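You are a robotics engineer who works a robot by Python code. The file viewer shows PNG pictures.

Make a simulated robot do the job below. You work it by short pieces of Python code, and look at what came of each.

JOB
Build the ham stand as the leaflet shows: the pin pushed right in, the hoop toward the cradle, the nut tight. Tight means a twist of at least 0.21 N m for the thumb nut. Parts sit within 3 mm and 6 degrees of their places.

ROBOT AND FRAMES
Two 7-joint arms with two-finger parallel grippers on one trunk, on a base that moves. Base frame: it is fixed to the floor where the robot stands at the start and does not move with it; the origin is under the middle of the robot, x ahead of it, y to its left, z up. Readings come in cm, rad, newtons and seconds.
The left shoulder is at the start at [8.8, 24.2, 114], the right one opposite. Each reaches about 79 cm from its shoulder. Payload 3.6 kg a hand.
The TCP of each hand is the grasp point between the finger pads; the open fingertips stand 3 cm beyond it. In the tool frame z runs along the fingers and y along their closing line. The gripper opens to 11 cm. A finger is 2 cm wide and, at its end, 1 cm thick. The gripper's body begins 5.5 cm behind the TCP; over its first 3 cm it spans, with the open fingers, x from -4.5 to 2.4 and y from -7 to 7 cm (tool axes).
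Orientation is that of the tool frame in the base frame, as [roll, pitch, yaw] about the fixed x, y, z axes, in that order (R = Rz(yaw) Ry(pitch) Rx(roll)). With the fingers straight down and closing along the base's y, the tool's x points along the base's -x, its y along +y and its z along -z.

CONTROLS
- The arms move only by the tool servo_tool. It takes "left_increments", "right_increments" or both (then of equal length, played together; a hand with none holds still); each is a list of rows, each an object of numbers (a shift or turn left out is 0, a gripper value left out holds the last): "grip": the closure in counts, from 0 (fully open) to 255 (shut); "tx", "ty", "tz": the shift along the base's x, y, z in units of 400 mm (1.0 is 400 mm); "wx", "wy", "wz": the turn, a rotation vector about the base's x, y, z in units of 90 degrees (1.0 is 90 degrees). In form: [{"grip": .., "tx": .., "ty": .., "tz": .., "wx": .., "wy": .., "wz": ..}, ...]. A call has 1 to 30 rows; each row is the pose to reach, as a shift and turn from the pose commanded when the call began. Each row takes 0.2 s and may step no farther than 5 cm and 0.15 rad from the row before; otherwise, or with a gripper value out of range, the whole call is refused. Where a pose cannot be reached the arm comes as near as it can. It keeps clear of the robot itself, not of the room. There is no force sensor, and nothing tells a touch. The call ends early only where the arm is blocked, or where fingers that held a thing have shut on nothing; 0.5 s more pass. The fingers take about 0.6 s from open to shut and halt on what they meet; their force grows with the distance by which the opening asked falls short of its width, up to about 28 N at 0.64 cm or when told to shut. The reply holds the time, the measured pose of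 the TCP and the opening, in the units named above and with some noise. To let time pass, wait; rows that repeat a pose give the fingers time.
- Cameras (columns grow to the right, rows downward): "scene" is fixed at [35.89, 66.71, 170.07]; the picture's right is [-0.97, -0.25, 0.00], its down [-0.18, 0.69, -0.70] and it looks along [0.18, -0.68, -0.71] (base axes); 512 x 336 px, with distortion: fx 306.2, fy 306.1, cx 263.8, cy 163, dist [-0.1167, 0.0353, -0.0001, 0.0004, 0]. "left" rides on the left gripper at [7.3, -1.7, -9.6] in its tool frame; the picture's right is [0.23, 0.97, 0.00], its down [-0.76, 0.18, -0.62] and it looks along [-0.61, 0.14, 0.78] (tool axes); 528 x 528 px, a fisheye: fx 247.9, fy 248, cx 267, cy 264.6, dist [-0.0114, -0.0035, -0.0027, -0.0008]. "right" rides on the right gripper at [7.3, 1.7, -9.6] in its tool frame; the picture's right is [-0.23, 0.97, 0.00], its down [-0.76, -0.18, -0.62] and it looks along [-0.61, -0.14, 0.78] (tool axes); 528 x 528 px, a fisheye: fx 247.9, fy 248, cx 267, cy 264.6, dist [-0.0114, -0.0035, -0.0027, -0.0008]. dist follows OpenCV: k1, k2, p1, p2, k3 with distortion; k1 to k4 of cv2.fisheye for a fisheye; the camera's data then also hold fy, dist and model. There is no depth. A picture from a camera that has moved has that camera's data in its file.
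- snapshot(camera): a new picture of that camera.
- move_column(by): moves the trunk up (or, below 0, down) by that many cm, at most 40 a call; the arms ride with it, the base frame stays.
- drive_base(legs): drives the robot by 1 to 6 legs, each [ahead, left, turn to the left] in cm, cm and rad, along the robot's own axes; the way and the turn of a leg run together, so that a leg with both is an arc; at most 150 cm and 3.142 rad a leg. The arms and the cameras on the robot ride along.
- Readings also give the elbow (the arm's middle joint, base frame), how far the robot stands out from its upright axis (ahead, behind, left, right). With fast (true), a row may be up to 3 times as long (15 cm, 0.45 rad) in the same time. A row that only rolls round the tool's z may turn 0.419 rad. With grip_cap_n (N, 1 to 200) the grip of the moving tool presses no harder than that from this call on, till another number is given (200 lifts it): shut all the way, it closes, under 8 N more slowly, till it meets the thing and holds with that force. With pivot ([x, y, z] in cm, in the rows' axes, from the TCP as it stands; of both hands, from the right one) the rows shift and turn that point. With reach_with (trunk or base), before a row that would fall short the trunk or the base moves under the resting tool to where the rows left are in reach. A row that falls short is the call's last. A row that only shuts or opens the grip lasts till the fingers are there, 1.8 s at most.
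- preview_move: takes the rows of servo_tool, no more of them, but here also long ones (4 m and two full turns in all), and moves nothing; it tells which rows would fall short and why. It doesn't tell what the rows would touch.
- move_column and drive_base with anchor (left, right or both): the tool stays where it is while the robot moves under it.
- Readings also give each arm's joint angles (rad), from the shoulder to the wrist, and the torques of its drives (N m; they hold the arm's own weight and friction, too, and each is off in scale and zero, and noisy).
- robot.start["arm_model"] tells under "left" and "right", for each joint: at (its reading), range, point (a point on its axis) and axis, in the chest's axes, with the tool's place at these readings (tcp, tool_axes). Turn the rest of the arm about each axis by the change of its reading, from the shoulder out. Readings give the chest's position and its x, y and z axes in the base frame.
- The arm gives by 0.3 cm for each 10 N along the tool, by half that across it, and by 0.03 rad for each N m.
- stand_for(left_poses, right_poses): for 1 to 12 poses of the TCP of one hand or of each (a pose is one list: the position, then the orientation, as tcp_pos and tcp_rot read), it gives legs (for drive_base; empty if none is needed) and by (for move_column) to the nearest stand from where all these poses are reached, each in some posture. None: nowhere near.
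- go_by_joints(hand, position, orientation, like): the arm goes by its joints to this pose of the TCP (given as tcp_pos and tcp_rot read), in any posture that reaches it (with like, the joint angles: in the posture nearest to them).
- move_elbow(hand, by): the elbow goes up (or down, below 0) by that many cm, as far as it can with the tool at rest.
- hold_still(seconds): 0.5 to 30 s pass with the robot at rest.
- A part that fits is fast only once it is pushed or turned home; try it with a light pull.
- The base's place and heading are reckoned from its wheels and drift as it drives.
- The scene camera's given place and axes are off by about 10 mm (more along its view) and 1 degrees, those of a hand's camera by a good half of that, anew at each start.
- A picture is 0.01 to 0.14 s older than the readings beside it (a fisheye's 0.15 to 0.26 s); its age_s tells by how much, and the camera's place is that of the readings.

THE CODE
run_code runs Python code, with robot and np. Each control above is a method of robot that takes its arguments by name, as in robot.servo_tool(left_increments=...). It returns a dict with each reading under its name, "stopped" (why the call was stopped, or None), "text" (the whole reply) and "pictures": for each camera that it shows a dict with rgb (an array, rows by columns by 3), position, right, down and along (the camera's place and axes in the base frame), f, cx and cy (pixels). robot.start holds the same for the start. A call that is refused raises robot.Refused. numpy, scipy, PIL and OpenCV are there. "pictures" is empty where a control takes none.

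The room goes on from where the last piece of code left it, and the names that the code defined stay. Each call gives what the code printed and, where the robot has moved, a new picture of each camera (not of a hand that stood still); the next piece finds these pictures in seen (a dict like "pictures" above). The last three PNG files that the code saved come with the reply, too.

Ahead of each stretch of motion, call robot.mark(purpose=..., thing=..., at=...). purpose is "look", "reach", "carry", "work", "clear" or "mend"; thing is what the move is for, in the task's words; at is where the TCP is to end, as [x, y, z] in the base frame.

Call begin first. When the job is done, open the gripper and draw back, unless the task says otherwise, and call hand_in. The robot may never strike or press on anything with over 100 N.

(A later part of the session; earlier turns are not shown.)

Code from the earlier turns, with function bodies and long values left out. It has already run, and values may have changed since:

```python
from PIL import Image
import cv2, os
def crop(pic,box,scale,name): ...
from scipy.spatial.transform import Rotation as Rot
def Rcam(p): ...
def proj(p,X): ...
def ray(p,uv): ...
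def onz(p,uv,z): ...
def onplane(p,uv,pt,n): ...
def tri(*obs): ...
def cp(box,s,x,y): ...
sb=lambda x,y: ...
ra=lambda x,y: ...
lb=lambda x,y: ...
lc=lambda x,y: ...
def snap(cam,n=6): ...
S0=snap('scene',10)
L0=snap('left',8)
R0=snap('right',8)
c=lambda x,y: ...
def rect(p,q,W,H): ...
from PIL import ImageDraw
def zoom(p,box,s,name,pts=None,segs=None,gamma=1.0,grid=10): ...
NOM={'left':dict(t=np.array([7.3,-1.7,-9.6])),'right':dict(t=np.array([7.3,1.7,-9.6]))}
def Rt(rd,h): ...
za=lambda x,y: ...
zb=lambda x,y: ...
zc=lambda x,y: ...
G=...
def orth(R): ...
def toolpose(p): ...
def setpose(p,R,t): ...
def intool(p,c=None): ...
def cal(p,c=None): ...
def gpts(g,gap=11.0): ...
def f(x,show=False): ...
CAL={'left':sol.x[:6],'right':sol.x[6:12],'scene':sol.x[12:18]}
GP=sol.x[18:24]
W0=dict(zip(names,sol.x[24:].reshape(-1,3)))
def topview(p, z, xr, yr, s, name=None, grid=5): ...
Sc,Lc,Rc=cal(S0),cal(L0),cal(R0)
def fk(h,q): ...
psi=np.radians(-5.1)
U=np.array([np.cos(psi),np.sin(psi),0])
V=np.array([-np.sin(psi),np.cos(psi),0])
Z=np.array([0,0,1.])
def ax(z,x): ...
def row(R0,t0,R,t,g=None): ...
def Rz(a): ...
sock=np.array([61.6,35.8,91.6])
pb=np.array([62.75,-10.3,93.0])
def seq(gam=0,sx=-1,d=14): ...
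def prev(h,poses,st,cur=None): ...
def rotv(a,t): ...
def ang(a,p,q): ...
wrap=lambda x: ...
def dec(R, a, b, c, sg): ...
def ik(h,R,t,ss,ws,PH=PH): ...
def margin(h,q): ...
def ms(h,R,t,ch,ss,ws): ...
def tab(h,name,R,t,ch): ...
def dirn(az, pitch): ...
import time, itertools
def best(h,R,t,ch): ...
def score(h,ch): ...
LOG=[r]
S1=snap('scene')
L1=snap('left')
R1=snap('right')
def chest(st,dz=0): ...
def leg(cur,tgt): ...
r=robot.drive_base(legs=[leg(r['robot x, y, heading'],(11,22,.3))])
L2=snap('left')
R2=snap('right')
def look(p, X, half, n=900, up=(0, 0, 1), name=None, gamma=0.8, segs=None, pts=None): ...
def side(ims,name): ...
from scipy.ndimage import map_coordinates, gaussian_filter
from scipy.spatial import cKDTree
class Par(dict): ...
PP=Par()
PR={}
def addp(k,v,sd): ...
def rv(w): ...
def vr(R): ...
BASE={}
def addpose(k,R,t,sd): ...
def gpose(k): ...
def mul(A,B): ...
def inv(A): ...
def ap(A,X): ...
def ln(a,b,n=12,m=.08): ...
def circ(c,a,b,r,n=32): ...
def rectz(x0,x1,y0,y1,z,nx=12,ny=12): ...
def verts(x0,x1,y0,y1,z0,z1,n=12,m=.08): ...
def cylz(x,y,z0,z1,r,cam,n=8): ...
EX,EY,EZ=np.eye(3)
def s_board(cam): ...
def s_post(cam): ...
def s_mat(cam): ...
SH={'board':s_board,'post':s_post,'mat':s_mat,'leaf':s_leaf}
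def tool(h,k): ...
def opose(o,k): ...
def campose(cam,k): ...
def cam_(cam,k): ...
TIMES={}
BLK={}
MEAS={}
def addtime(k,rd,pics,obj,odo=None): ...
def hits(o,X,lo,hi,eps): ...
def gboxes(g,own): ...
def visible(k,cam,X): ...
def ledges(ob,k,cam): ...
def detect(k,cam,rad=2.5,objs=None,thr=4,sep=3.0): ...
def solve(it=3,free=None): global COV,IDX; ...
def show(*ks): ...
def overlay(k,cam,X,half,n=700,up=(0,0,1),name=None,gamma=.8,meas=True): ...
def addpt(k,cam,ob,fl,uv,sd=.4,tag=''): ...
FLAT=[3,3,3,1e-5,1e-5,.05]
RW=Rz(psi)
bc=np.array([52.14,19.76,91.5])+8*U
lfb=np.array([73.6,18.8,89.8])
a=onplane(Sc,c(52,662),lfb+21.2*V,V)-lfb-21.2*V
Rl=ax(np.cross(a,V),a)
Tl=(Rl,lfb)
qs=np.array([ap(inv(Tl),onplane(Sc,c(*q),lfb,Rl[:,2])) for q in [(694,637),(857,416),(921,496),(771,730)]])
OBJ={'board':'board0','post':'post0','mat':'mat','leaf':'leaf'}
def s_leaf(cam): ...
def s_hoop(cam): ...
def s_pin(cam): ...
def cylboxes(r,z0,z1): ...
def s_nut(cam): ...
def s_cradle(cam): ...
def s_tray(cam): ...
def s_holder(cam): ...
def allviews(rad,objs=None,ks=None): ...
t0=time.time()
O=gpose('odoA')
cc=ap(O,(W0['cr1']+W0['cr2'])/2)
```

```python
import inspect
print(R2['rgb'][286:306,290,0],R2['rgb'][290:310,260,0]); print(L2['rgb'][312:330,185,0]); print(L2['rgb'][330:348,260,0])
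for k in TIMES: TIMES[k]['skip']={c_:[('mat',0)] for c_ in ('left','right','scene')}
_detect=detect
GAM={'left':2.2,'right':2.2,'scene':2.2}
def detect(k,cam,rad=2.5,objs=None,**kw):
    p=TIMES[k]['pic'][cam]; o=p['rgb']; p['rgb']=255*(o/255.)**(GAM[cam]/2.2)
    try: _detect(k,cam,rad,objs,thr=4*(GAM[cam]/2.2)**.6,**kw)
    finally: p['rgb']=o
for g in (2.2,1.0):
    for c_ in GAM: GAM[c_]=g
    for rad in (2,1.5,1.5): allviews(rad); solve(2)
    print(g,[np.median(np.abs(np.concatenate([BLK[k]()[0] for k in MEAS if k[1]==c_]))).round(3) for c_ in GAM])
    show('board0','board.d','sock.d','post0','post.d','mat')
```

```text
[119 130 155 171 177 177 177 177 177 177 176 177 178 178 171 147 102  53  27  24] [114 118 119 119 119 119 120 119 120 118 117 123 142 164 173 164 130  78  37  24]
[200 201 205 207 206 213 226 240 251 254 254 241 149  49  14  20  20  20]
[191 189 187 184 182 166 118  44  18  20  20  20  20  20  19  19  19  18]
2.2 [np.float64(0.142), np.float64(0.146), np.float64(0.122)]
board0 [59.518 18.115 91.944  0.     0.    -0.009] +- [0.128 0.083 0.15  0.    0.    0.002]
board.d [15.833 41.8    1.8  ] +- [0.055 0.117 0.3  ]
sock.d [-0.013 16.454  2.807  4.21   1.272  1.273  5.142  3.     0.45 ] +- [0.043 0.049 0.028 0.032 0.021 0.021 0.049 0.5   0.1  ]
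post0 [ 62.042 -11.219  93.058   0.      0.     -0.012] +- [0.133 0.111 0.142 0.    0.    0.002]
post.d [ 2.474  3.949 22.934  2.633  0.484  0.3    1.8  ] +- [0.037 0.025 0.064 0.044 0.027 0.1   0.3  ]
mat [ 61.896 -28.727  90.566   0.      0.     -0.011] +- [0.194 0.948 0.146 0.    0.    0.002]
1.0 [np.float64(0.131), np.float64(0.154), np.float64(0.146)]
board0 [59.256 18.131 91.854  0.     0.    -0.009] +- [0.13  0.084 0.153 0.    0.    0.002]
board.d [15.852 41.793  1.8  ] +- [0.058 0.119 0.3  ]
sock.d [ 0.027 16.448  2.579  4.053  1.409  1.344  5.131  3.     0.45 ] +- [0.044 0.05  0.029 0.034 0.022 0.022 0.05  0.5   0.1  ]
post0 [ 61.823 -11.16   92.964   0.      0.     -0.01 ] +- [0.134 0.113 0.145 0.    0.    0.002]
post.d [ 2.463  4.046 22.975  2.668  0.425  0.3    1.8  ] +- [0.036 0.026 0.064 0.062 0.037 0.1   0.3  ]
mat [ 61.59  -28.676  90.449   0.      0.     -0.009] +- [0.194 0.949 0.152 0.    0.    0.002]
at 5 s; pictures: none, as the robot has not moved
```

```python
for c_ in GAM: GAM[c_]=1.5
allviews(1.5); solve(3); show('board0','sock.d','post0','post.d','hoop0','hoop.d','pin0','pin.d','nut0','nut.d','cradle0','cradle.d','tray0','tray.d','mat')
def frame():
    global U,V,sock,pb
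    T=opose('board',max(TIMES)); U,V=T[0][:,0],T[0][:,1]; sock=ap(T,[*PP['sock.d'][:2],0]); pb=gpose('post0')[1]
frame()
CH=(orth(np.array(r['chest axes']).T),np.array(r['chest position']))
def opts(h,name,R,t,wss=(1,-1)):
    C,c_=CH; s=''
    for ws in wss:
        ph=np.radians(np.arange(0,160,5.)); q,e=ik(h,C.T@R,C.T@(np.array(t)-c_),-1,ws,ph); m=margin(h,q); i=np.argmax(m)
        s+=' | %s sw%4d m%5.2f %s'%(ms(h,R,t,CH,-1,ws),np.degrees(ph[i]),m[i],' '.join('%5.1f'%x for x in q[i]))
    print('%-15s'%name+s)
print(r['right_joint angles'],r['left_joint angles'])
for sx in (1,-1):
    for gam in (0,20):
        s=seq(gam,sx,13); opts('right',f'postpick {sx} {gam}',*s[1]); opts('right','  lift',*s[2]);opts('right','  above',*s[3]); opts('right','  in',*s[4])
for sx in (1,-1): opts('right',f'pin in {sx}',ax(dirn(0,40),sx*Z),sock-4*U+3*Z)
for az in (0,-90,60,90,135,180):
    for sx in (1,-1): opts('right',f'pin pick {az} {sx}',ax(dirn(az,50),-sx*Z),PP['pin0'][:3]-Z)
for nm,p in (('hoop',PP['hoop0'][:3]+Z),('nut',PP['nut0'][:3]+2*Z),('top',sock+26*Z)):
    for az in (0,90,180,270): opts('right',f'{nm} {az}',ax(-Z,dirn(az,0)),p)
for az in (-60,-90):
    for pt in (30,50,70):
        for sx in (1,-1): opts('left',f'view {az} {pt} {sx}',ax(dirn(az,pt),sx*Z),sock+[0,8,8])
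```

```text
| 21112456899995....... sw  70 m 1.00  -0.1   1.1   0.1   1.5   1.7  -1.9  -0.7
  lift          | ........025........00 sw  85 m 0.53  -0.6   1.5   0.7   1.6  -2.3   1.9   1.4 | .......2477.......... sw  75 m 0.80  -0.2   1.4   0.4   1.6   2.1  -2.1  -0.5
  above         | ..012334320....10.... sw  55 m 0.44   0.9   0.0  -1.3   1.7   1.5   2.4   0.5 | ..012334320....110... sw  55 m 0.44   0.9   0.0  -1.3   1.7   0.1  -2.4  -0.9
  in            | .0122334432100110.... sw  65 m 0.45   0.9   0.0  -1.6   1.5   1.6   2.4   0.7 | .0122334432100110.... sw  65 m 0.45   0.9   0.0  -1.6   1.5   0.2  -2.4  -0.6
postpick -1 20  | ...1..02468999....... sw  95 m 1.01  -0.1   1.4  -0.1   1.3  -1.7   1.4   1.2 | ...13467887654....... sw  59 m 0.89  -0.0   1.0   0.3   1.3   2.0  -1.9  -0.9
  lift          | .......14660......001 sw  75 m 0.76  -0.4   1.3   0.6   1.5  -2.1   1.9   1.1 | ......245550......001 sw  59 m 0.58  -0.1   1.2   0.5   1.5   2.3  -2.2  -0.6
  above         | ..012232100121..010.. sw  45 m 0.35   0.9  -0.0  -1.1   1.8   1.6   2.5   0.2 | ..01223210012332210.. sw 115 m 0.38   1.8  -0.0  -2.0   1.8   1.5  -2.4  -0.0
  in            | .0112334433331...0... sw  55 m 0.45   0.9   0.1  -1.3   1.6   1.8   2.4   0.6 | .01123344333432210... sw  55 m 0.45   0.9   0.1  -1.3   1.6   0.5  -2.4  -0.8
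pin in 1        | .01223444320...11.... sw  59 m 0.46   0.9   0.1  -1.4   1.5   2.3   2.2   0.9 | .0122344444433211.... sw  70 m 0.47   1.0   0.1  -1.6   1.5   0.9  -2.2  -0.5
pin in -1       | .01223444320...11.... sw  59 m 0.46   0.9   0.1  -1.4   1.5   2.3   2.2  -2.2 | .0122344432210000.... sw  59 m 0.46   0.9   0.1  -1.4   1.5   0.8  -2.2   2.5
pin pick 0 1    | 1...0123320.........0 sw  55 m 0.40  -0.8   0.3   1.1   2.1  -2.5   1.2   2.5 | 44444444320.........0 sw   0 m 0.46   0.0   0.1   1.5   2.1   1.4  -2.1  -0.1
pin pick 0 -1   | 1...0123320.........0 sw  55 m 0.40  -0.8   0.3   1.1   2.1  -2.5   1.2  -0.6 | 00.......00.........0 sw  80 m 0.06  -1.1   0.5   0.9   2.1   1.3  -0.8  -2.9
pin pick -90 1  | ...01233420.....00... sw  59 m 0.42  -0.6   0.7   0.5   2.1   2.4   2.4  -2.3 | 334444332100.....0... sw   0 m 0.43   0.1   0.1   0.9   2.1   0.2  -2.1   1.6
pin pick -90 -1 | 33444433420.....00... sw   0 m 0.43   0.1   0.1   0.9   2.1   1.8   2.1   0.1 | 3344443344320...00... sw   0 m 0.43   0.1   0.1   0.9   2.1   0.2  -2.1  -1.5
pin pick 60 1   | .....1354210........1 sw  50 m 0.56  -0.6   0.6   1.1   1.6  -2.2   2.0   1.0 | ....24654210........1 sw  40 m 0.67  -0.5   0.6   1.2   1.6   2.2  -2.2  -0.7
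pin pick 60 -1  | .....1354210......... sw  50 m 0.56  -0.6   0.6   1.1   1.6  -2.2   2.0  -2.1 | ....24554210........1 sw  45 m 0.60  -0.5   0.6   1.1   1.6   2.2  -2.1   2.4
pin pick 90 1   | .......254310......13 sw  59 m 0.56  -0.6   0.8   0.9   1.3  -2.3   2.3   0.4 | ......1333310......13 sw  55 m 0.39  -0.5   0.8   1.0   1.3   2.5  -2.4  -1.0
pin pick 90 -1  | .......123310.......0 sw  70 m 0.39  -0.7   0.9   0.9   1.3  -2.1   2.1  -2.6 | ......1333310......13 sw  55 m 0.39  -0.5   0.8   1.0   1.3   2.5  -2.4   2.1
pin pick 135 1  | .........03542..0.... sw  90 m 0.55  -0.6   1.2   0.5   1.2  -2.2   2.3  -0.2 | .........12211....... sw  85 m 0.21  -0.5   1.2   0.5   1.2   2.7  -2.4  -1.6
pin pick 135 -1 | .........02100..0.... sw  75 m 0.26  -0.4   1.1   0.5   1.2  -2.6   2.6   2.7 | .........12211....... sw  85 m 0.21  -0.5   1.2   0.5   1.2   2.7  -2.4   1.5
pin pick 180 1  | ...........146....... sw 115 m 0.75  -0.4   1.5  -0.1   1.3  -2.0   2.0  -0.6 | ..........0344....... sw 100 m 0.42  -0.4   1.4   0.1   1.3   2.4  -2.3  -2.2
pin pick 180 -1 | ...........144....... sw 105 m 0.53  -0.5   1.4   0.1   1.3  -2.3   2.2   2.5 | ..........0344....... sw 100 m 0.42  -0.4   1.4   0.1   1.3   2.4  -2.3   1.0
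hoop 0          | ......1..0222........ sw  85 m 0.30  -0.5   1.3   0.2   2.2  -2.5   1.7   0.4 | ......1222222........ sw  50 m 0.30  -0.2   0.8   0.3   2.2   1.8  -2.5  -1.5
hoop 90         | ......1..0222........ sw  85 m 0.30  -0.5   1.3   0.2   2.2  -2.5   1.7  -1.1 | ......0.............. sw  40 m 0.02  -0.2   0.6   0.4   2.2   1.9  -2.7  -3.0
hoop 180        | ......1..0222........ sw  90 m 0.29  -0.5   1.3   0.2   2.2  -2.5   1.6  -2.6 | ......1222222........ sw  50 m 0.29  -0.2   0.8   0.3   2.2   1.8  -2.5   1.6
hoop 270        | ......1..0222........ sw  85 m 0.30  -0.5   1.3   0.2   2.2  -2.5   1.7   2.0 | ......1222222........ sw  50 m 0.30  -0.2   0.8   0.3   2.2   1.8  -2.5   0.0
nut 0           | 55420...1355555...... sw  80 m 0.57  -0.3   1.3   0.3   0.9  -2.3   1.6  -0.9 | 0.................... sw  55 m-0.01  -0.1   1.1   0.6   0.9   1.6  -1.9  -3.0
nut 90          | ....0...1355555...... sw  85 m 0.57  -0.3   1.3   0.3   0.9  -2.2   1.6  -2.4 | 555555555555555...... sw   0 m 0.57   0.4   0.8   1.0   0.9   0.8  -2.2   1.5
nut 180         | 55420...1355555...... sw  80 m 0.57  -0.3   1.3   0.3   0.9  -2.3   1.6   2.3 | 555555555555555...... sw   0 m 0.57   0.4   0.8   1.1   0.9   0.8  -2.2  -0.1
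nut 270         | 55420...1355555...... sw  80 m 0.57  -0.3   1.3   0.3   0.9  -2.3   1.6   0.7 | 555555555555555...... sw   0 m 0.57   0.4   0.8   1.0   0.9   0.8  -2.2  -1.6
top 0           | .........1355554310.. sw  95 m 0.55   1.8   0.1  -1.6   1.2  -2.1   2.0   0.8 | ........135543210.... sw  80 m 0.53   1.7   0.1  -1.3   1.2   2.3  -2.3  -0.8
top 90          | .........1355554310.. sw  95 m 0.55   1.8   0.1  -1.6   1.2  -2.1   2.0  -0.8 | ........13543210..... sw  80 m 0.53   1.7   0.1  -1.3   1.2   2.3  -2.3  -2.4
top 180         | .........1355554310.. sw  95 m 0.55   1.8   0.1  -1.6   1.2  -2.1   2.0  -2.4 | ........135543210.... sw  80 m 0.53   1.7   0.1  -1.3   1.2   2.3  -2.3   2.3
top 270         | .........1355554310.. sw  95 m 0.55   1.8   0.1  -1.6   1.2  -2.1   2.0   2.4 | ........135543210.... sw  80 m 0.53   1.7   0.1  -1.3   1.2   2.3  -2.3   0.7
view -60 30 1   | ..135678899975320.... sw  90 m 0.97   1.3   0.6  -1.6   1.3  -0.9   0.8  -1.6 | 123455667542..020.... sw  59 m 0.72   0.9   0.5  -1.0   1.3   2.1  -1.1   2.3
view -60 30 -1  | ..135678899975320.... sw  90 m 0.97   1.3   0.6  -1.6   1.3  -0.9   0.8   1.5 | 123456787542..020.... sw  50 m 0.82   0.8   0.4  -0.8   1.3   2.0  -1.2  -0.8
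view -60 50 1   | 1...0246788975320.... sw  90 m 0.91   1.4   0.5  -1.6   1.3  -1.5   1.0  -1.1 | 122222222334531...... sw 100 m 0.56   1.5   0.5  -1.8   1.3   2.3  -0.8   2.4
view -60 50 -1  | 1...0246788975320.... sw  90 m 0.91   1.4   0.5  -1.6   1.3  -1.5   1.0   2.0 | 123456678887531...... sw  75 m 0.89   1.2   0.5  -1.3   1.3   2.0  -1.1  -0.5
view -60 70 1   | 0120..02457775421.... sw  90 m 0.77   1.4   0.4  -1.6   1.3  -1.9   1.3  -1.0 | 010......00012321.... sw 125 m 0.34   1.8   0.3  -2.2   1.3   2.4  -0.9   2.6
view -60 70 -1  | 0120..02457775421.... sw  90 m 0.77   1.4   0.4  -1.6   1.3  -1.9   1.3   2.2 | 01234556777775421.... sw  90 m 0.77   1.4   0.4  -1.6   1.3   2.0  -1.3  -0.2
view -90 30 1   | ...11111111111111.... sw  14 m 0.20   1.1   0.0  -0.3   0.5  -2.7   2.2  -2.6 | 1111111110....111.... sw   0 m 0.20   1.1  -0.1  -0.0   0.5   1.8  -2.3   2.2
view -90 30 -1  | ...11111111111111.... sw  14 m 0.20   1.1   0.0  -0.3   0.5  -2.7   2.2   0.6 | 1111111110....111.... sw   0 m 0.20   1.1  -0.1  -0.0   0.5   1.8  -2.3  -1.0
view -90 50 1   | 11...245555555420.... sw  50 m 0.57   1.1   0.2  -0.9   0.9  -2.2   1.9  -2.1 | 1223445555321...0.... sw  45 m 0.57   1.1   0.2  -0.8   0.9   2.1  -1.9   2.3
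view -90 50 -1  | 11...245555555420.... sw  50 m 0.57   1.1   0.2  -0.9   0.9  -2.2   1.9   1.1 | 1223445555321...0.... sw  45 m 0.57   1.1   0.2  -0.8   0.9   2.1  -1.9  -0.9
view -90 70 1   | 0121..02466666421.... sw  90 m 0.66   1.4   0.3  -1.6   1.0  -1.8   1.5  -1.7 | 0122344455665320..... sw  85 m 0.64   1.4   0.3  -1.5   1.0   2.2  -1.6   2.4
view -90 70 -1  | 0121..02466666421.... sw  90 m 0.66   1.4   0.3  -1.6   1.0  -1.8   1.5   1.4 | 0122345566665320..... sw  85 m 0.66   1.4   0.3  -1.5   1.0   2.2  -1.6  -0.8
at 5 s; pictures: none, as the robot has not moved
```

```python
show('board0','sock.d','post0','post.d','hoop0','hoop.d','pin0','pin.d','nut0','nut.d','cradle0','cradle.d','tray0','tray.d','mat')
def sol_(h,R,t,sw,ws=-1):
    C,c_=CH; q,e=ik(h,C.T@R,C.T@(np.array(t)-c_),-1,ws,np.radians([float(sw)])); return q[0]
def wfk(h,q):
    R,t,pts,_=fk(h,q); return CH[0]@R,CH[0]@t+CH[1],pts@CH[0].T+CH[1]
def simj(h,q0,q1,extra=()):
    for s in np.linspace(0,1,7):
        R,t,pts=wfk(h,np.array(q0)*(1-s)+np.array(q1)*s); print(round(s,2),t.round(0),'z',R[:,2].round(1),'elbow',pts[3].round(0),[ (R@np.array(e)+t).round(0) for e in extra])
g=np.radians(18); Tp=gpose('post0'); Vp=-Tp[0][:,2]
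Rg=ax(-Z*np.cos(g)+Vp*np.sin(g),-Vp); pg=ap(Tp,[0,0,12.3])-Rg[:,2]*1.2
pre=pg-Rg[:,2]*8
opts('right','pre',Rg,pre,(-1,)); opts('right','g',Rg,pg,(-1,))
q1=sol_('right',Rg,pre,65); print(pg,q1); simj('right',r['right_joint angles'],q1)
```

```text
board0 [59.441 18.116 91.828  0.     0.    -0.01 ] +- [0.129 0.083 0.153 0.    0.    0.002]
sock.d [-0.015 16.449  2.7    4.137  1.343  1.309  5.176  3.     0.45 ] +- [0.043 0.049 0.028 0.033 0.022 0.021 0.051 0.5   0.1  ]
post0 [ 61.927 -11.206  93.038   0.      0.     -0.01 ] +- [0.132 0.112 0.143 0.    0.    0.002]
post.d [ 2.467  4.006 22.964  2.8    0.45   0.3    1.8  ] +- [0.035 0.025 0.063 0.3   0.1   0.1   0.3  ]
hoop0 [49.525 -9.899 95.008  0.     0.    -0.004] +- [0.123 0.11  0.14  0.    0.    0.007]
hoop.d [ 3.365  4.682  1.953 -6.838 -0.266  4.128  0.22   0.368] +- [0.026 0.036 0.06  0.064 0.092 0.04  0.018 0.023]
pin0 [ 45.411 -30.718  97.211  -0.006  -0.003   0.   ] +- [0.142 0.149 0.136 0.017 0.016 0.   ]
pin.d [0.995 1.976 0.35  4.5  ] +- [0.018 0.079 0.1   0.6  ]
nut0 [ 54.395 -44.69   92.227   0.      0.      0.   ] +- [0.171 0.19  0.164 0.    0.    0.   ]
nut.d [1.448 1.281 0.3  ] +- [0.024 0.064 0.05 ]
cradle0 [ 68.056 -43.932  90.453   0.      0.      0.045] +- [0.174 0.186 0.166 0.    0.    0.004]
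cradle.d [ 3.218 12.316  6.303  2.899  0.963] +- [0.025 0.053 0.045 0.053 0.082]
tray0 [ 74.575 -14.086  90.454   0.      0.     -0.045] +- [0.158 0.13  0.167 0.    0.    0.007]
tray.d [9.794 5.295 2.086] +- [0.047 0.047 0.04 ]
mat [ 61.746 -28.74   90.538   0.      0.     -0.01 ] +- [0.192 0.948 0.147 0.    0.    0.002]
pre             | .....1357665.......00 sw  59 m 0.73  -0.1   1.1   0.4   1.4   2.1  -2.1  -0.8
g               | ...13467988765....... sw  59 m 0.93  -0.0   1.0   0.3   1.3   1.9  -1.9  -0.9
[ 60.676 -23.815  94.179] [-0.159  1.184  0.432  1.384  2.152 -2.021 -0.805]
0.0 [ 50.   8. 137.] z [ 0.  0. -1.] elbow [ 43. -18. 145.] []
0.17 [ 50.  18. 139.] z [-0.3  0.6 -0.7] elbow [ 47. -18. 138.] []
0.33 [ 57.  19. 149.] z [-0.3  1.   0.2] elbow [ 48. -19. 130.] []
0.5 [ 75.   7. 148.] z [0.5 0.7 0.6] elbow [ 46. -21. 123.] []
0.67 [ 85. -10. 129.] z [ 1.   0.2 -0. ] elbow [ 41. -23. 119.] []
0.83 [ 77. -21. 109.] z [ 0.7  0.1 -0.7] elbow [ 36. -26. 117.] []
1.0 [ 60. -26. 102.] z [ 0.   0.3 -1. ] elbow [ 31. -28. 118.] []
at 5 s; pictures: none, as the robot has not moved
```

```python
CMD={}
def eul(R): return Rot.from_matrix(R).as_euler('xyz').tolist()
def brief(r):
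    print('t',r['t'],'stopped',r['stopped'])
    for h in ('left','right'): print(h,r[h+'_tcp_pos'],r[h+'_tcp_rot'],'gap',r[h+'_finger_gap'],'q',r[h+'_joint angles'],'tau',r[h+'_joint torques'])
def gj(h,R,t,like):
    global r
    r=robot.go_by_joints(hand=h,position=[float(x) for x in t],orientation=eul(R),like=[float(x) for x in like]); LOG.append(r); CMD[h]=(np.array(R),np.array(t)); brief(r); return r
def obs(cams=('left','right'),n=5):
    k=max(TIMES)+1; addtime(k,LOG[-1],{c_:snap(c_,n) for c_ in cams},OBJ); TIMES[k]['skip']={c_:[('mat',0)] for c_ in ('left','right','scene')}; TIMES[k]['cmd']=dict(CMD); return k
pre=pg-Rg[:,2]*14; q1=sol_('right',Rg,pre,65); print(q1)
robot.mark(purpose='reach',thing='post',at=pg.tolist())
gj('right',Rg,pre,q1); print(r['text']); k=obs(('right',))
```

```text
[-0.228  1.276  0.573  1.363  2.307 -2.161 -0.726]
t 11.6 stopped None
left [49.2, 36.58, 131.38] [3.14, -0.004, -2.842] gap 11.02 q [2.34, 0.257, -1.803, 1.539, 2.864, -1.916, 1.82] tau [12.51, -0.06, 5.55, -3.64, 0.06, 0.0, 0.0]
right [60.26, -28.37, 107.39] [3.141, 0.318, -1.669] gap 11.04 q [-0.248, 1.283, 0.578, 1.36, 2.311, -2.145, -0.742] tau [4.9, 15.6, 6.3, 2.2, 0.22, 0.26, -0.07]
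t: 11.6
left_tcp_pos: [49.2, 36.58, 131.38]
left_tcp_rot: [3.14, -0.004, -2.842]
left_finger_gap: 11.02
left_joint angles: [2.34, 0.257, -1.803, 1.539, 2.864, -1.916, 1.82]
left_joint torques: [12.51, -0.06, 5.55, -3.64, 0.06, 0.0, 0.0]
left_elbow: [29.54, 57.82, 148.32]
right_tcp_pos: [60.26, -28.37, 107.39]
right_tcp_rot: [3.141, 0.318, -1.669]
right_finger_gap: 11.04
right_joint angles: [-0.248, 1.283, 0.578, 1.36, 2.311, -2.145, -0.742]
right_joint torques: [4.9, 15.6, 6.3, 2.2, 0.22, 0.26, -0.07]
right_elbow: [31.34, -29.58, 121.28]
trunk travel left (down, up): [-40.6, 35.7]
robot x, y, heading: [10.75, 21.06, 0.297]
stands out: [46.6, 30.7, 35.9, 73.4]
chest position: [13.31, 22.02, 129.16]
chest axes: [[0.9527, 0.2957, -0.0696], [-0.2964, 0.9551, 0.0003], [0.0666, 0.0204, 0.9976]]
at 12 s; pictures: scene, right
```

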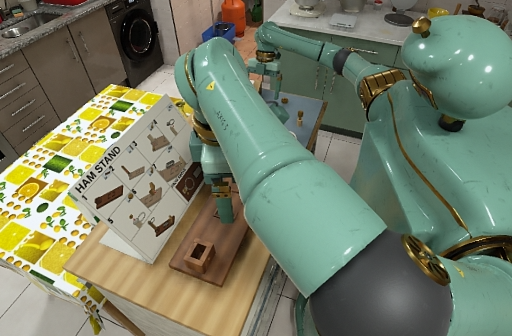

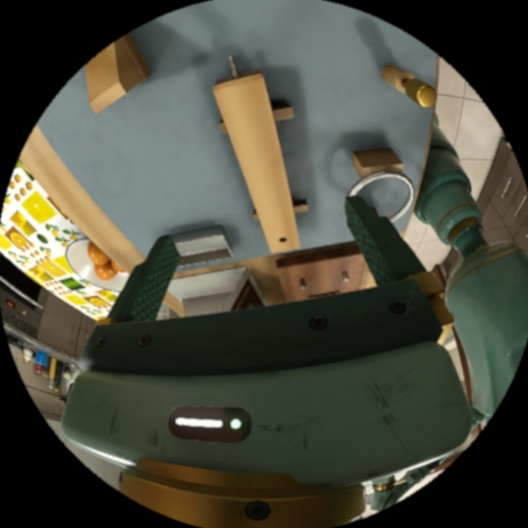

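```python
for rad in (3,2,1.5): allviews(rad,ks=[k]); solve(2)
show('he.right','he.left','right@3','post0','post.d','pin0','pin.d','hoop0','board0'); print(CMD['right'][1])
overlay(k,'right',[60,-26,93],17,1200,name='a.png');
side([overlay(k,'right',ap(gpose('post0'),[0,0,23]),4,600),overlay(k,'right',PP['pin0'][:3]-3*Z,5,600)],'b.png')
```

```text
he.right [ 6.992  2.315 -9.828  0.     0.004 -0.003] +- [0.03  0.027 0.052 0.001 0.001 0.001]
he.left [ 7.847 -1.189 -9.388 -0.003  0.002  0.006] +- [0.031 0.017 0.053 0.001 0.002 0.001]
right@3 [ 60.298 -28.387 107.456  -0.      0.     -0.004] +- [0.069 0.072 0.053 0.002 0.001 0.001]
post0 [ 61.745 -11.068  93.13    0.      0.     -0.007] +- [0.072 0.063 0.087 0.    0.    0.002]
post.d [ 2.469  3.976 22.908  2.451  0.384  0.286  1.801] +- [0.034 0.023 0.039 0.158 0.045 0.029 0.3  ]
pin0 [ 45.348 -30.568  97.246  -0.015   0.002   0.   ] +- [0.077 0.075 0.085 0.013 0.015 0.   ]
pin.d [1.01  1.921 0.194 4.502] +- [0.012 0.061 0.042 0.6  ]
hoop0 [49.419 -9.772 95.095  0.     0.    -0.002] +- [0.069 0.067 0.097 0.    0.    0.005]
board0 [59.287 18.173 91.914  0.     0.    -0.01 ] +- [0.081 0.068 0.092 0.    0.    0.002]
[ 60.249 -28.12  107.494]
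at 12 s; pictures: a.png, b.png
```

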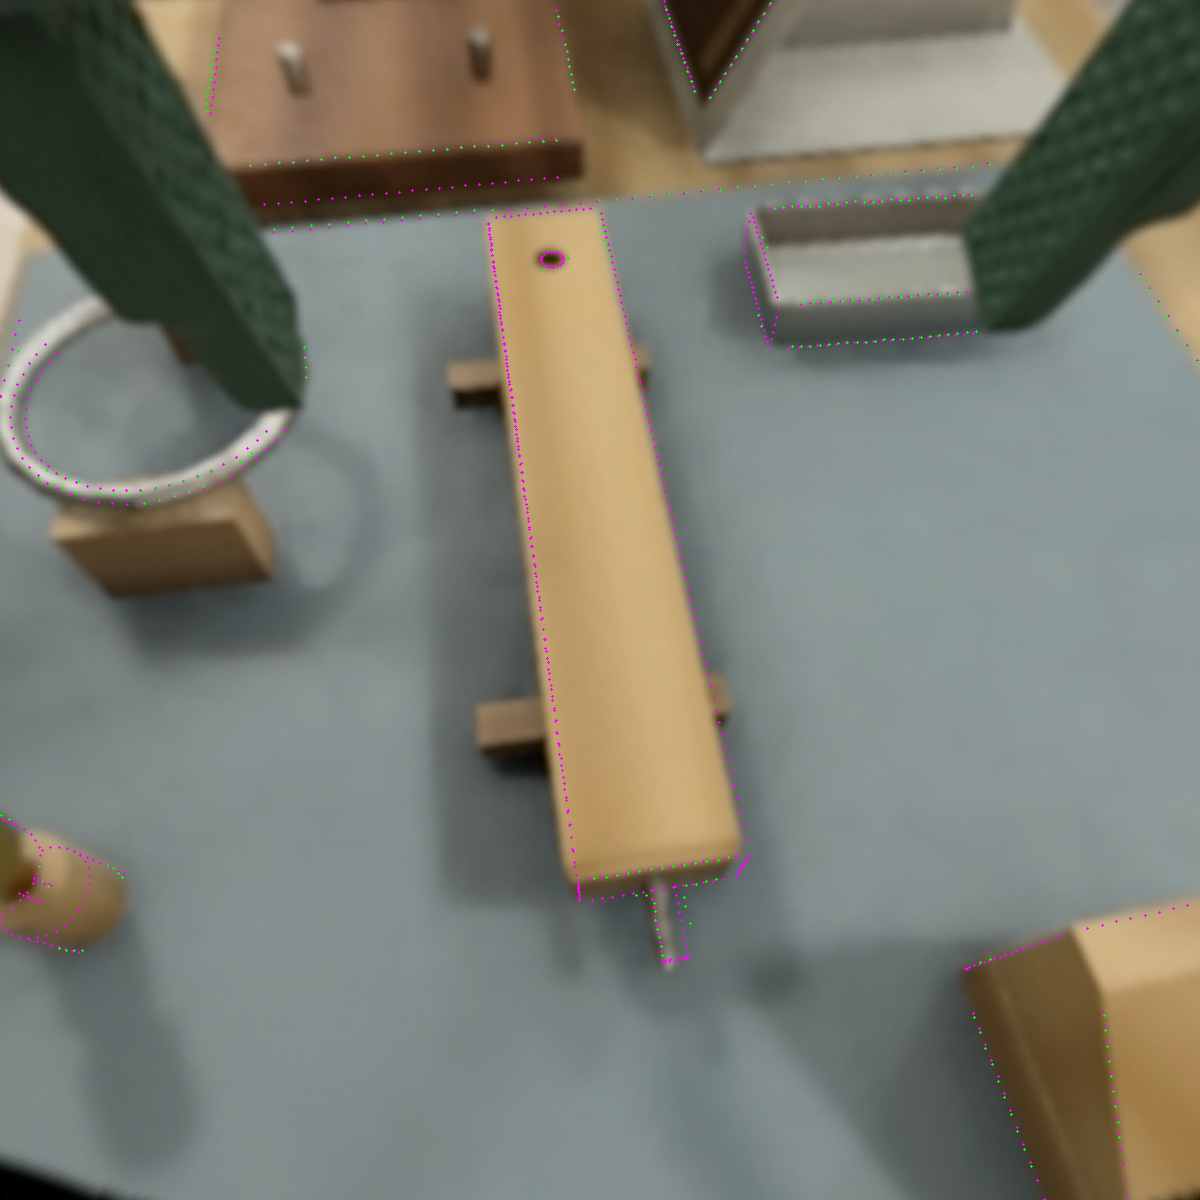

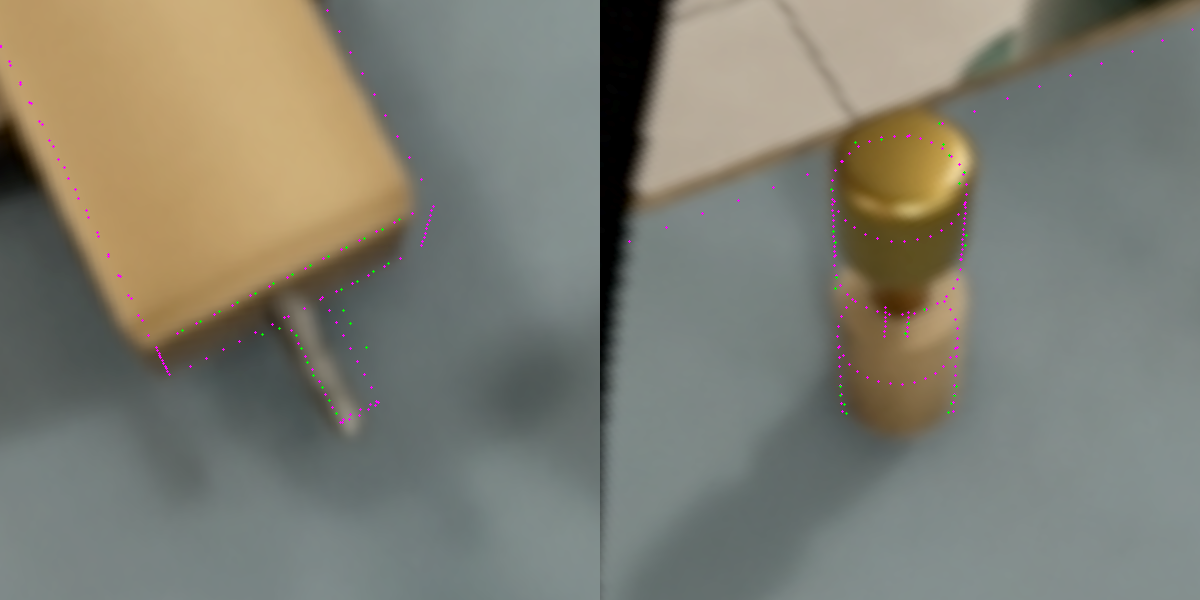

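```python
def rsolve(rad,it=2,free=None):
    global BLK
    old=BLK; sc=max(1,rad/1.5)**1.5
    def wr(fn):
        def g():
            r_,w,c_=fn(); return r_,w,c_*sc
        return g
    BLK={k_:wr(f_) for k_,f_ in old.items()}
    try: solve(it,free)
    finally: BLK=old
def fit(k,rads=(6,4,2.5,1.5),objs=None,free=None):
    for rad in rads: allviews(rad,objs,ks=[k]); rsolve(rad,2,free)
for key in [x for x in MEAS if x[0]==3]: BLK.pop(key);MEAS.pop(key)
solve(2); fit(3,(7,5,3),objs=('post','mat','board','leaf'))
for rad in (3,2,1.5): allviews(rad); rsolve(rad)
show('he.right','he.left','right@3','post0','post.d','pin0','pin.d','hoop0','board0'); print(CMD['right'][1])
overlay(k,'right',[60,-26,93],17,1200,name='a.png');
side([overlay(k,'right',ap(gpose('post0'),[0,0,23]),4,600),overlay(k,'right',PP['pin0'][:3]-3*Z,5,600)],'b.png')
for key in MEAS: 
    r_=BLK[key]()[0]
    if key[0]==3: print(key,len(r_),np.median(np.abs(r_)).round(2))
```

```text
he.right [ 7.059  2.346 -9.796  0.002 -0.001 -0.002] +- [0.03  0.027 0.052 0.001 0.001 0.001]
he.left [ 7.922 -1.191 -9.354 -0.002 -0.003  0.007] +- [0.031 0.017 0.053 0.001 0.002 0.001]
right@3 [ 60.343 -28.384 107.361   0.003  -0.007  -0.002] +- [0.069 0.072 0.053 0.002 0.001 0.001]
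post0 [ 61.784 -11.056  93.397   0.      0.     -0.013] +- [0.071 0.063 0.086 0.    0.    0.002]
post.d [ 2.446  3.966 22.846  2.573  0.453  0.195  1.798] +- [0.033 0.021 0.039 0.045 0.021 0.023 0.3  ]
pin0 [ 45.327 -30.42   97.434  -0.001  -0.014   0.   ] +- [0.076 0.075 0.081 0.01  0.013 0.   ]
pin.d [1.02  1.91  0.43  4.501] +- [0.01  0.059 0.02  0.6  ]
hoop0 [49.434 -9.718 95.317  0.     0.    -0.009] +- [0.069 0.067 0.097 0.    0.    0.006]
board0 [59.404 18.108 92.089  0.     0.    -0.011] +- [0.081 0.068 0.09  0.    0.    0.002]
[ 60.249 -28.12  107.494]
(3, 'right', 'board') 41 0.23
(3, 'right', 'post') 111 0.08
(3, 'right', 'mat') 88 0.29
(3, 'right', 'leaf') 26 0.09
(3, 'right', 'hoop') 24 0.14
(3, 'right', 'pin') 35 0.27
(3, 'right', 'cradle') 51 0.12
(3, 'right', 'tray') 79 0.13
(3, 'right', 'holder') 7 0.35
at 12 s; pictures: a.png, b.png
```

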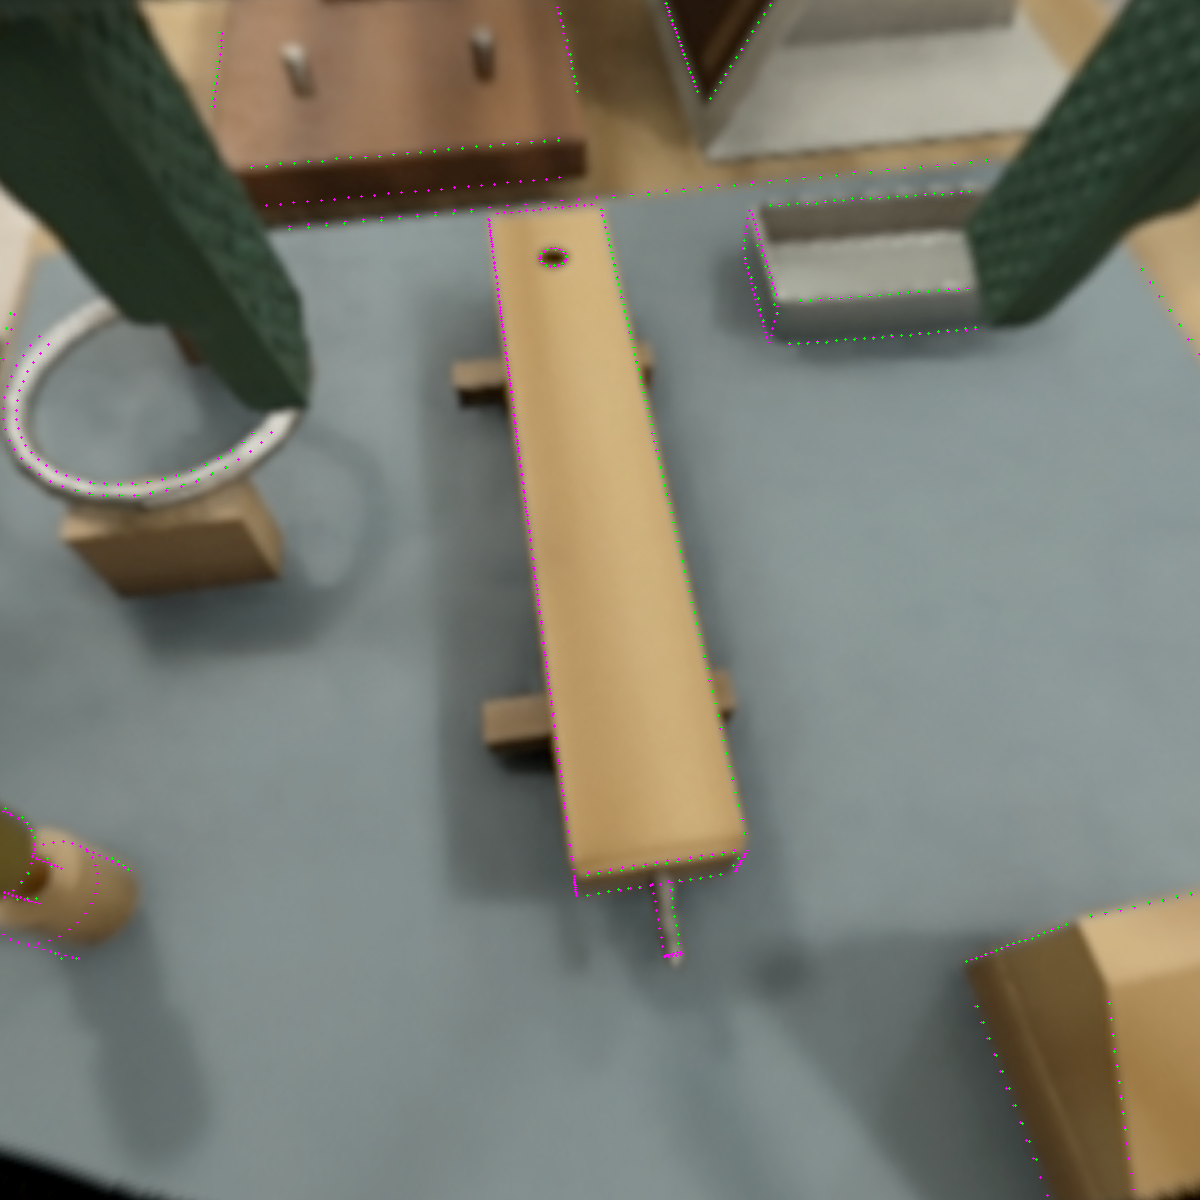

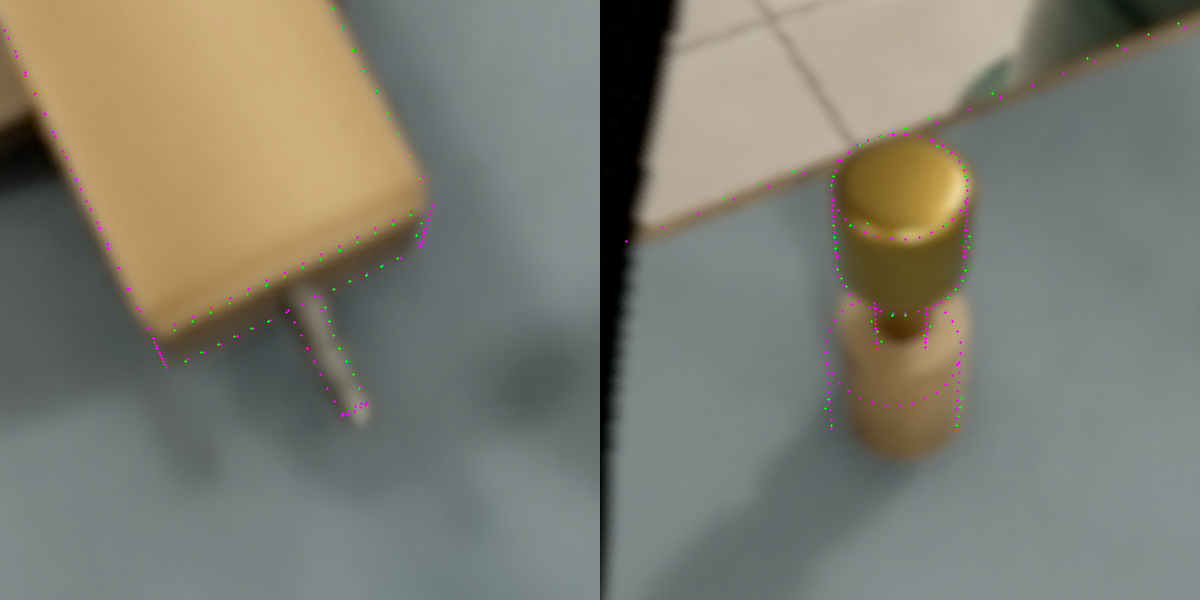

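```python
for k_ in PR:
    if '@' in k_: PR[k_][1][:]=[.12]*3+[.004]*3
_addtime=addtime
def addtime(k,*a,**kw):
    _addtime(k,*a,**kw)
    for h in ('left','right'): PR[f'{h}@{k}'][1][:]=[.12]*3+[.004]*3
solve(2)
CUR={}
def sync(k,hs=('left','right')):
    for h in hs: CUR[h]=tool(h,k)
def cnt(gap): return float(np.clip(255*(1-gap/11.03),0,255))
def path(h,wps):
    # wps: (R,t,grip or None,cm per row[,rad per row])
    R0,t0=CUR[h]; Ra,ta=R0,t0; rows=[]
    for w in wps:
        R,t,g_,v=w[:4]; om=w[4] if len(w)>4 else .13; t=np.array(t,float); a=vr(R@Ra.T)
        n=max(1,int(np.ceil(max(np.linalg.norm(t-ta)/v,np.linalg.norm(a)/om)-1e-6)))
        for i in range(1,n+1): rows.append(row(R0,t0,rv(a*i/n)@Ra,ta+(t-ta)*i/n,g_))
        Ra,ta=R,t
    return rows
def mkrows(kw):
    rs={h:path(h,w) for h,w in kw.items()}; n=max(len(v) for v in rs.values())
    return {h+'_increments':v+[v[-1]]*(n-len(v)) for h,v in rs.items()}
def pv(**kw):
    rs=mkrows(kw); print([len(v) for v in rs.values()],robot.preview_move(**rs)['text'])
def sv(opt={},**kw):
    global r
    r=robot.servo_tool(**mkrows(kw),**opt); LOG.append(r)
    for h,w in kw.items(): CUR[h]=(w[-1][0],np.array(w[-1][1],float)) if not r['stopped'] else Rt(r,h)
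    brief(r)
    for h in kw: R,t=Rt(r,h); print(h,'read-aim',t-kw[h][-1][1],vr(R@kw[h][-1][0].T))
    if r['stopped']: print(r['text'])
    return r
sync(3); show('post0','right@3')
Tp=gpose('post0'); Vp=-Tp[0][:,2]
Rg=ax(-Z*np.cos(g)+Vp*np.sin(g),-Vp); pg=ap(Tp,[0,0,12.3])-Rg[:,2]*1.0
w=[(Rg,pg-Rg[:,2]*4,cnt(7),3.4),(Rg,pg,cnt(7),2)]
pv(right=w); sv(right=w); k=obs(('right',))
fit(k); show('post0',f'right@{k}'); T=mul(inv(tool('right',k)),gpose('post0')); print(ap(T,[0,0,12.3]),T[0])
```

```text
post0 [ 61.833 -11.057  93.373   0.      0.     -0.012] +- [0.095 0.084 0.109 0.    0.    0.002]
right@3 [ 60.368 -28.402 107.36    0.003  -0.009  -0.002] +- [0.097 0.101 0.072 0.002 0.002 0.002]
[5] every row is in reach
t 13.0 stopped None
left [49.22, 36.59, 131.37] [3.14, -0.004, -2.842] gap 11.02 q [2.339, 0.257, -1.805, 1.541, 2.862, -1.915, 1.82] tau [12.28, 0.61, 5.87, -3.77, 0.19, 0.01, -0.05]
right [60.68, -23.19, 94.52] [3.133, 0.311, -1.67] gap 7.02 q [-0.049, 1.047, 0.258, 1.365, 1.951, -1.887, -0.878] tau [5.98, 13.91, 5.88, 3.6, 0.13, 0.19, -0.1]
right read-aim [0.122 0.411 0.196] [-0.002  0.008  0.005]
post0 [ 61.822 -11.012  93.379   0.      0.     -0.012] +- [0.076 0.071 0.09  0.    0.    0.002]
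right@4 [ 60.728 -23.372  94.595  -0.003   0.002  -0.004] +- [0.075 0.075 0.068 0.002 0.001 0.002]
[0.267 0.15  1.193] [[ 0.302 -0.003  0.953]
 [-0.01  -1.     0.001]
 [ 0.953 -0.01  -0.302]]
at 13 s; pictures: scene, right
```

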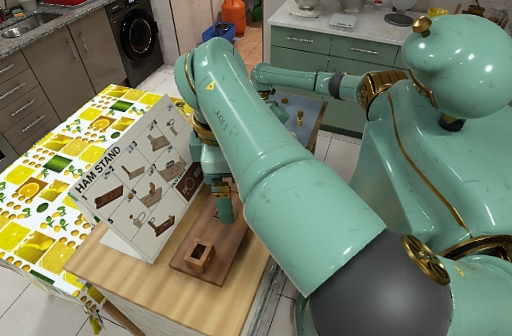

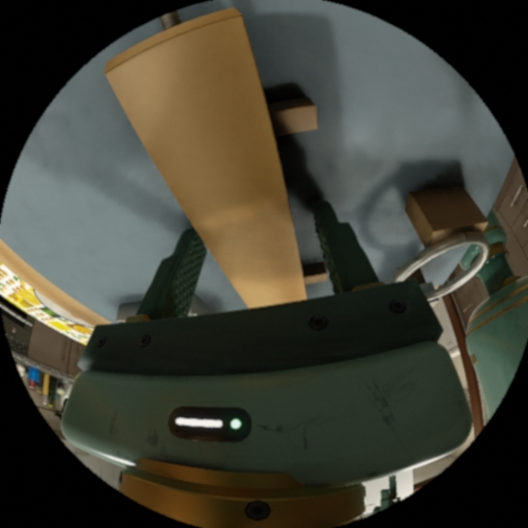

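```python
T3=tool('right',3)
CUR['right']=(CUR['right'][0]@T3[0].T@CMD['right'][0],CMD['right'][1]+CUR['right'][1]-T3[1]); print(CUR['right'][1])
sv(right=[(*CUR['right'],255,1)])
def attach(ob,h,k,sd=(.2,.2,.2,.02,.02,.02),name=None):
    T=mul(inv(tool(h,k)),opose(ob,k)); name=name or ob+'.h'; addpose(name,*T,sd); OBJ[ob]=(h,name)
attach('post','right',4); k=obs(('right',)); fit(k); show('post.h','post.d','he.right'); T=gpose('post.h'); print(ap(T,[0,0,12.3]),T[0])
frame()
def goal(name,R,t): return mul((np.array(R),np.array(t,float)),inv(gpose(name)))
RB=opose('board',k)[0]
Rs,ps=goal('post.h',RB,sock+Z*(PP['sock.d'][6]+2.5)); print(Rs,ps)
Rv=ax(dirn(-72,28),Z); pvw=sock-3*U+12*V+8*Z
opts('left','view',Rv,pvw); opts('right','above',Rs,ps)
Rc_,pc=CUR['right']
wr=[(Rc_,pc+Z*2,255,2),(Rc_,pc+Z*10,255,4),(Rs,ps+Z*2,255,4),(Rs,ps,255,2)]
pv(right=wr)
wl=[(Rv,pvw+Z*10,255,3),(Rv,pvw,255,3)]
pv(left=wl); pv(left=wl,right=wr)
```

```text
[ 60.451 -23.349  94.515]
t 13.5 stopped None
left [49.22, 36.6, 131.37] [3.14, -0.004, -2.842] gap 11.02 q [2.339, 0.257, -1.805, 1.541, 2.862, -1.915, 1.82] tau [12.19, 0.48, 5.78, -3.76, 0.16, 0.08, -0.04]
right [60.71, -23.2, 94.53] [3.134, 0.311, -1.67] gap 3.96 q [-0.049, 1.047, 0.258, 1.363, 1.951, -1.885, -0.88] tau [5.06, 13.87, 5.65, 3.22, -0.01, -0.09, -0.08]
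right read-aim [0.259 0.149 0.015] [ 0.005 -0.003  0.005]
post.h [-11.514  -0.079   4.784  -0.008   0.014   0.008] +- [0.057 0.068 0.109 0.014 0.005 0.006]
post.d [ 2.435  3.984 22.838  2.586  0.453  0.223  1.8  ] +- [0.032 0.016 0.04  0.044 0.021 0.021 0.3  ]
he.right [ 7.059  2.331 -9.79   0.001 -0.001 -0.003] +- [0.032 0.031 0.052 0.001 0.002 0.002]
[ 0.157 -0.009  0.904] [[ 0.315  0.005  0.949]
 [-0.    -1.     0.006]
 [ 0.949 -0.002 -0.315]]
[[ 0.314 -0.099  0.944]
 [-0.026 -0.995 -0.096]
 [ 0.949  0.006 -0.315]] [ 60.053  34.587 112.186]
view            | ..024677777776420.... sw  45 m 0.78   0.9   0.4  -0.7   1.1  -1.8   1.6  -1.9 | 23456665421...020.... sw  29 m 0.69   0.8   0.3  -0.4   1.1   2.1  -1.8   2.3
above           | ..012233210121...10.. sw  45 m 0.39   0.9  -0.0  -1.1   1.7   1.6   2.4   0.3 | ..01223321012332210.. sw  45 m 0.39   0.9  -0.0  -1.1   1.7   0.4  -2.4  -1.0
[21] every row is in reach
[18] every row is in reach
[21, 21] every row is in reach
at 14 s; pictures: scene, right
```

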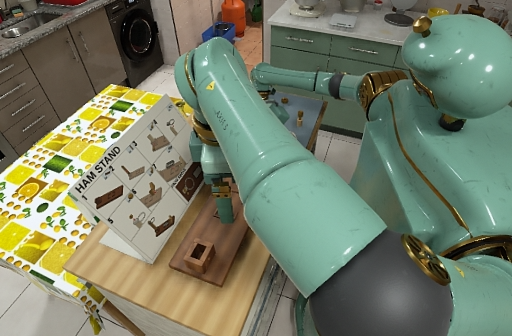

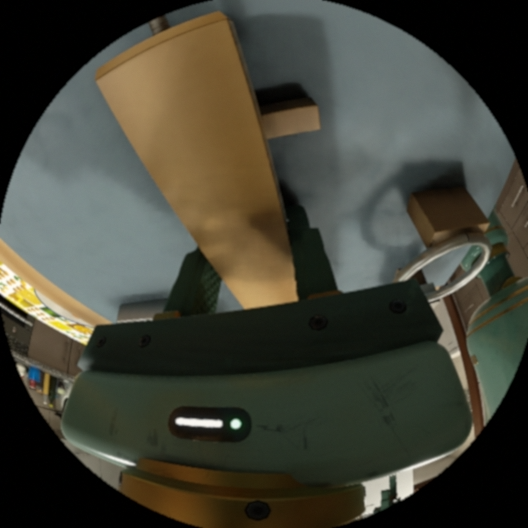

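```python
def rowposes(h,wps):
    R0,t0=CUR[h]; return [(rv(np.array([x['wx'],x['wy'],x['wz']])*np.pi/2)@R0,t0+40*np.array([x['tx'],x['ty'],x['tz']])) for x in path(h,wps)]
pvw=sock-3*U+10.5*V+8*Z
wl=[(Rv,pvw+Z*10,255,3),(Rv,pvw,255,3)]
Tl=inv(gpose('leaf'))
for T in rowposes('right',wr)[::2]:
    e=ap(mul(T,gpose('post.h')),[[0,0,0],[0,0,25]]); print(e.round(1).tolist(),ap(Tl,e)[:,2].round(1))
cv=setpose(L0,*mul((Rv,pvw),gpose('he.left'))); print(cv['position'],proj(cv,[sock,sock+5.2*Z,sock+3*Z-2.7*U,sock+3*Z-8*U,sock+15*Z,pvw+Rv[:,2]*3+Rv[:,0]]))
pv(left=wl,right=wr)
```

```text
[[61.8, -11.0, 95.4], [59.1, -35.9, 95.8]] [9.3 9.6]
[[61.8, -11.0, 103.4], [59.1, -35.9, 103.8]] [13.2 13.6]
[[60.2, -4.4, 102.7], [60.8, -29.1, 106.8]] [14.8 14.1]
[[58.9, 1.7, 101.9], [62.3, -21.7, 110.0]] [16.  15.1]
[[58.1, 7.3, 101.2], [63.4, -13.9, 113.3]] [16.9 16.4]
[[57.6, 12.6, 100.5], [64.0, -5.6, 116.4]] [17.4 18.1]
[[57.6, 17.6, 100.1], [64.2, 3.1, 119.4]] [17.6 20.2]
[[58.1, 22.4, 100.1], [63.8, 12.0, 122.0]] [17.6 22.6]
[[59.0, 27.2, 100.4], [63.0, 21.0, 124.3]] [17.4 25.2]
[[60.2, 32.0, 101.2], [61.7, 30.0, 126.1]] [17.1 27.9]
[[61.0, 34.5, 99.8], [61.0, 34.5, 124.8]] [16.  28.3]
[ 59.213  49.929 111.457] [[260.266 199.174]
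 [271.271 162.366]
 [293.366 192.351]
 [345.602 219.61 ]
 [306.332  54.71 ]
 [260.323 224.824]]
[21, 21] every row is in reach
at 14 s; pictures: scene
```

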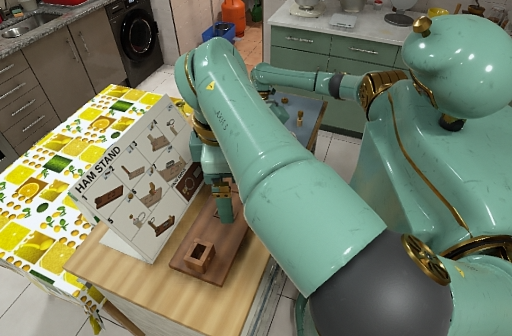

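```python
robot.mark(purpose='carry',thing='post',at=(ps-Z*7.7).tolist())
sv(left=wl,right=wr); k=obs(('left','right','scene'))
overlay(k,'left',sock+6*Z,9,900,name='a.png');
```

```text
t 18.8 stopped None
left [58.99, 45.22, 100.2] [3.133, -1.078, -1.351] gap 0.0 q [1.079, 0.534, -1.216, 1.129, 2.576, -1.288, 2.009] tau [15.09, 0.07, 6.5, 2.4, 0.89, 0.4, -0.05]
right [60.02, 34.57, 112.08] [3.115, -1.245, -0.075] gap 3.95 q [1.71, -0.014, -1.997, 1.738, 1.515, -2.456, -0.002] tau [14.48, 0.63, 6.27, -0.02, -1.07, -1.07, 0.01]
left read-aim [-0.017 -0.03   0.119] [ 0.003  0.005 -0.003]
right read-aim [-0.033 -0.017 -0.106] [-0.002  0.005 -0.001]
at 19 s; pictures: scene, right, left, a.png
```

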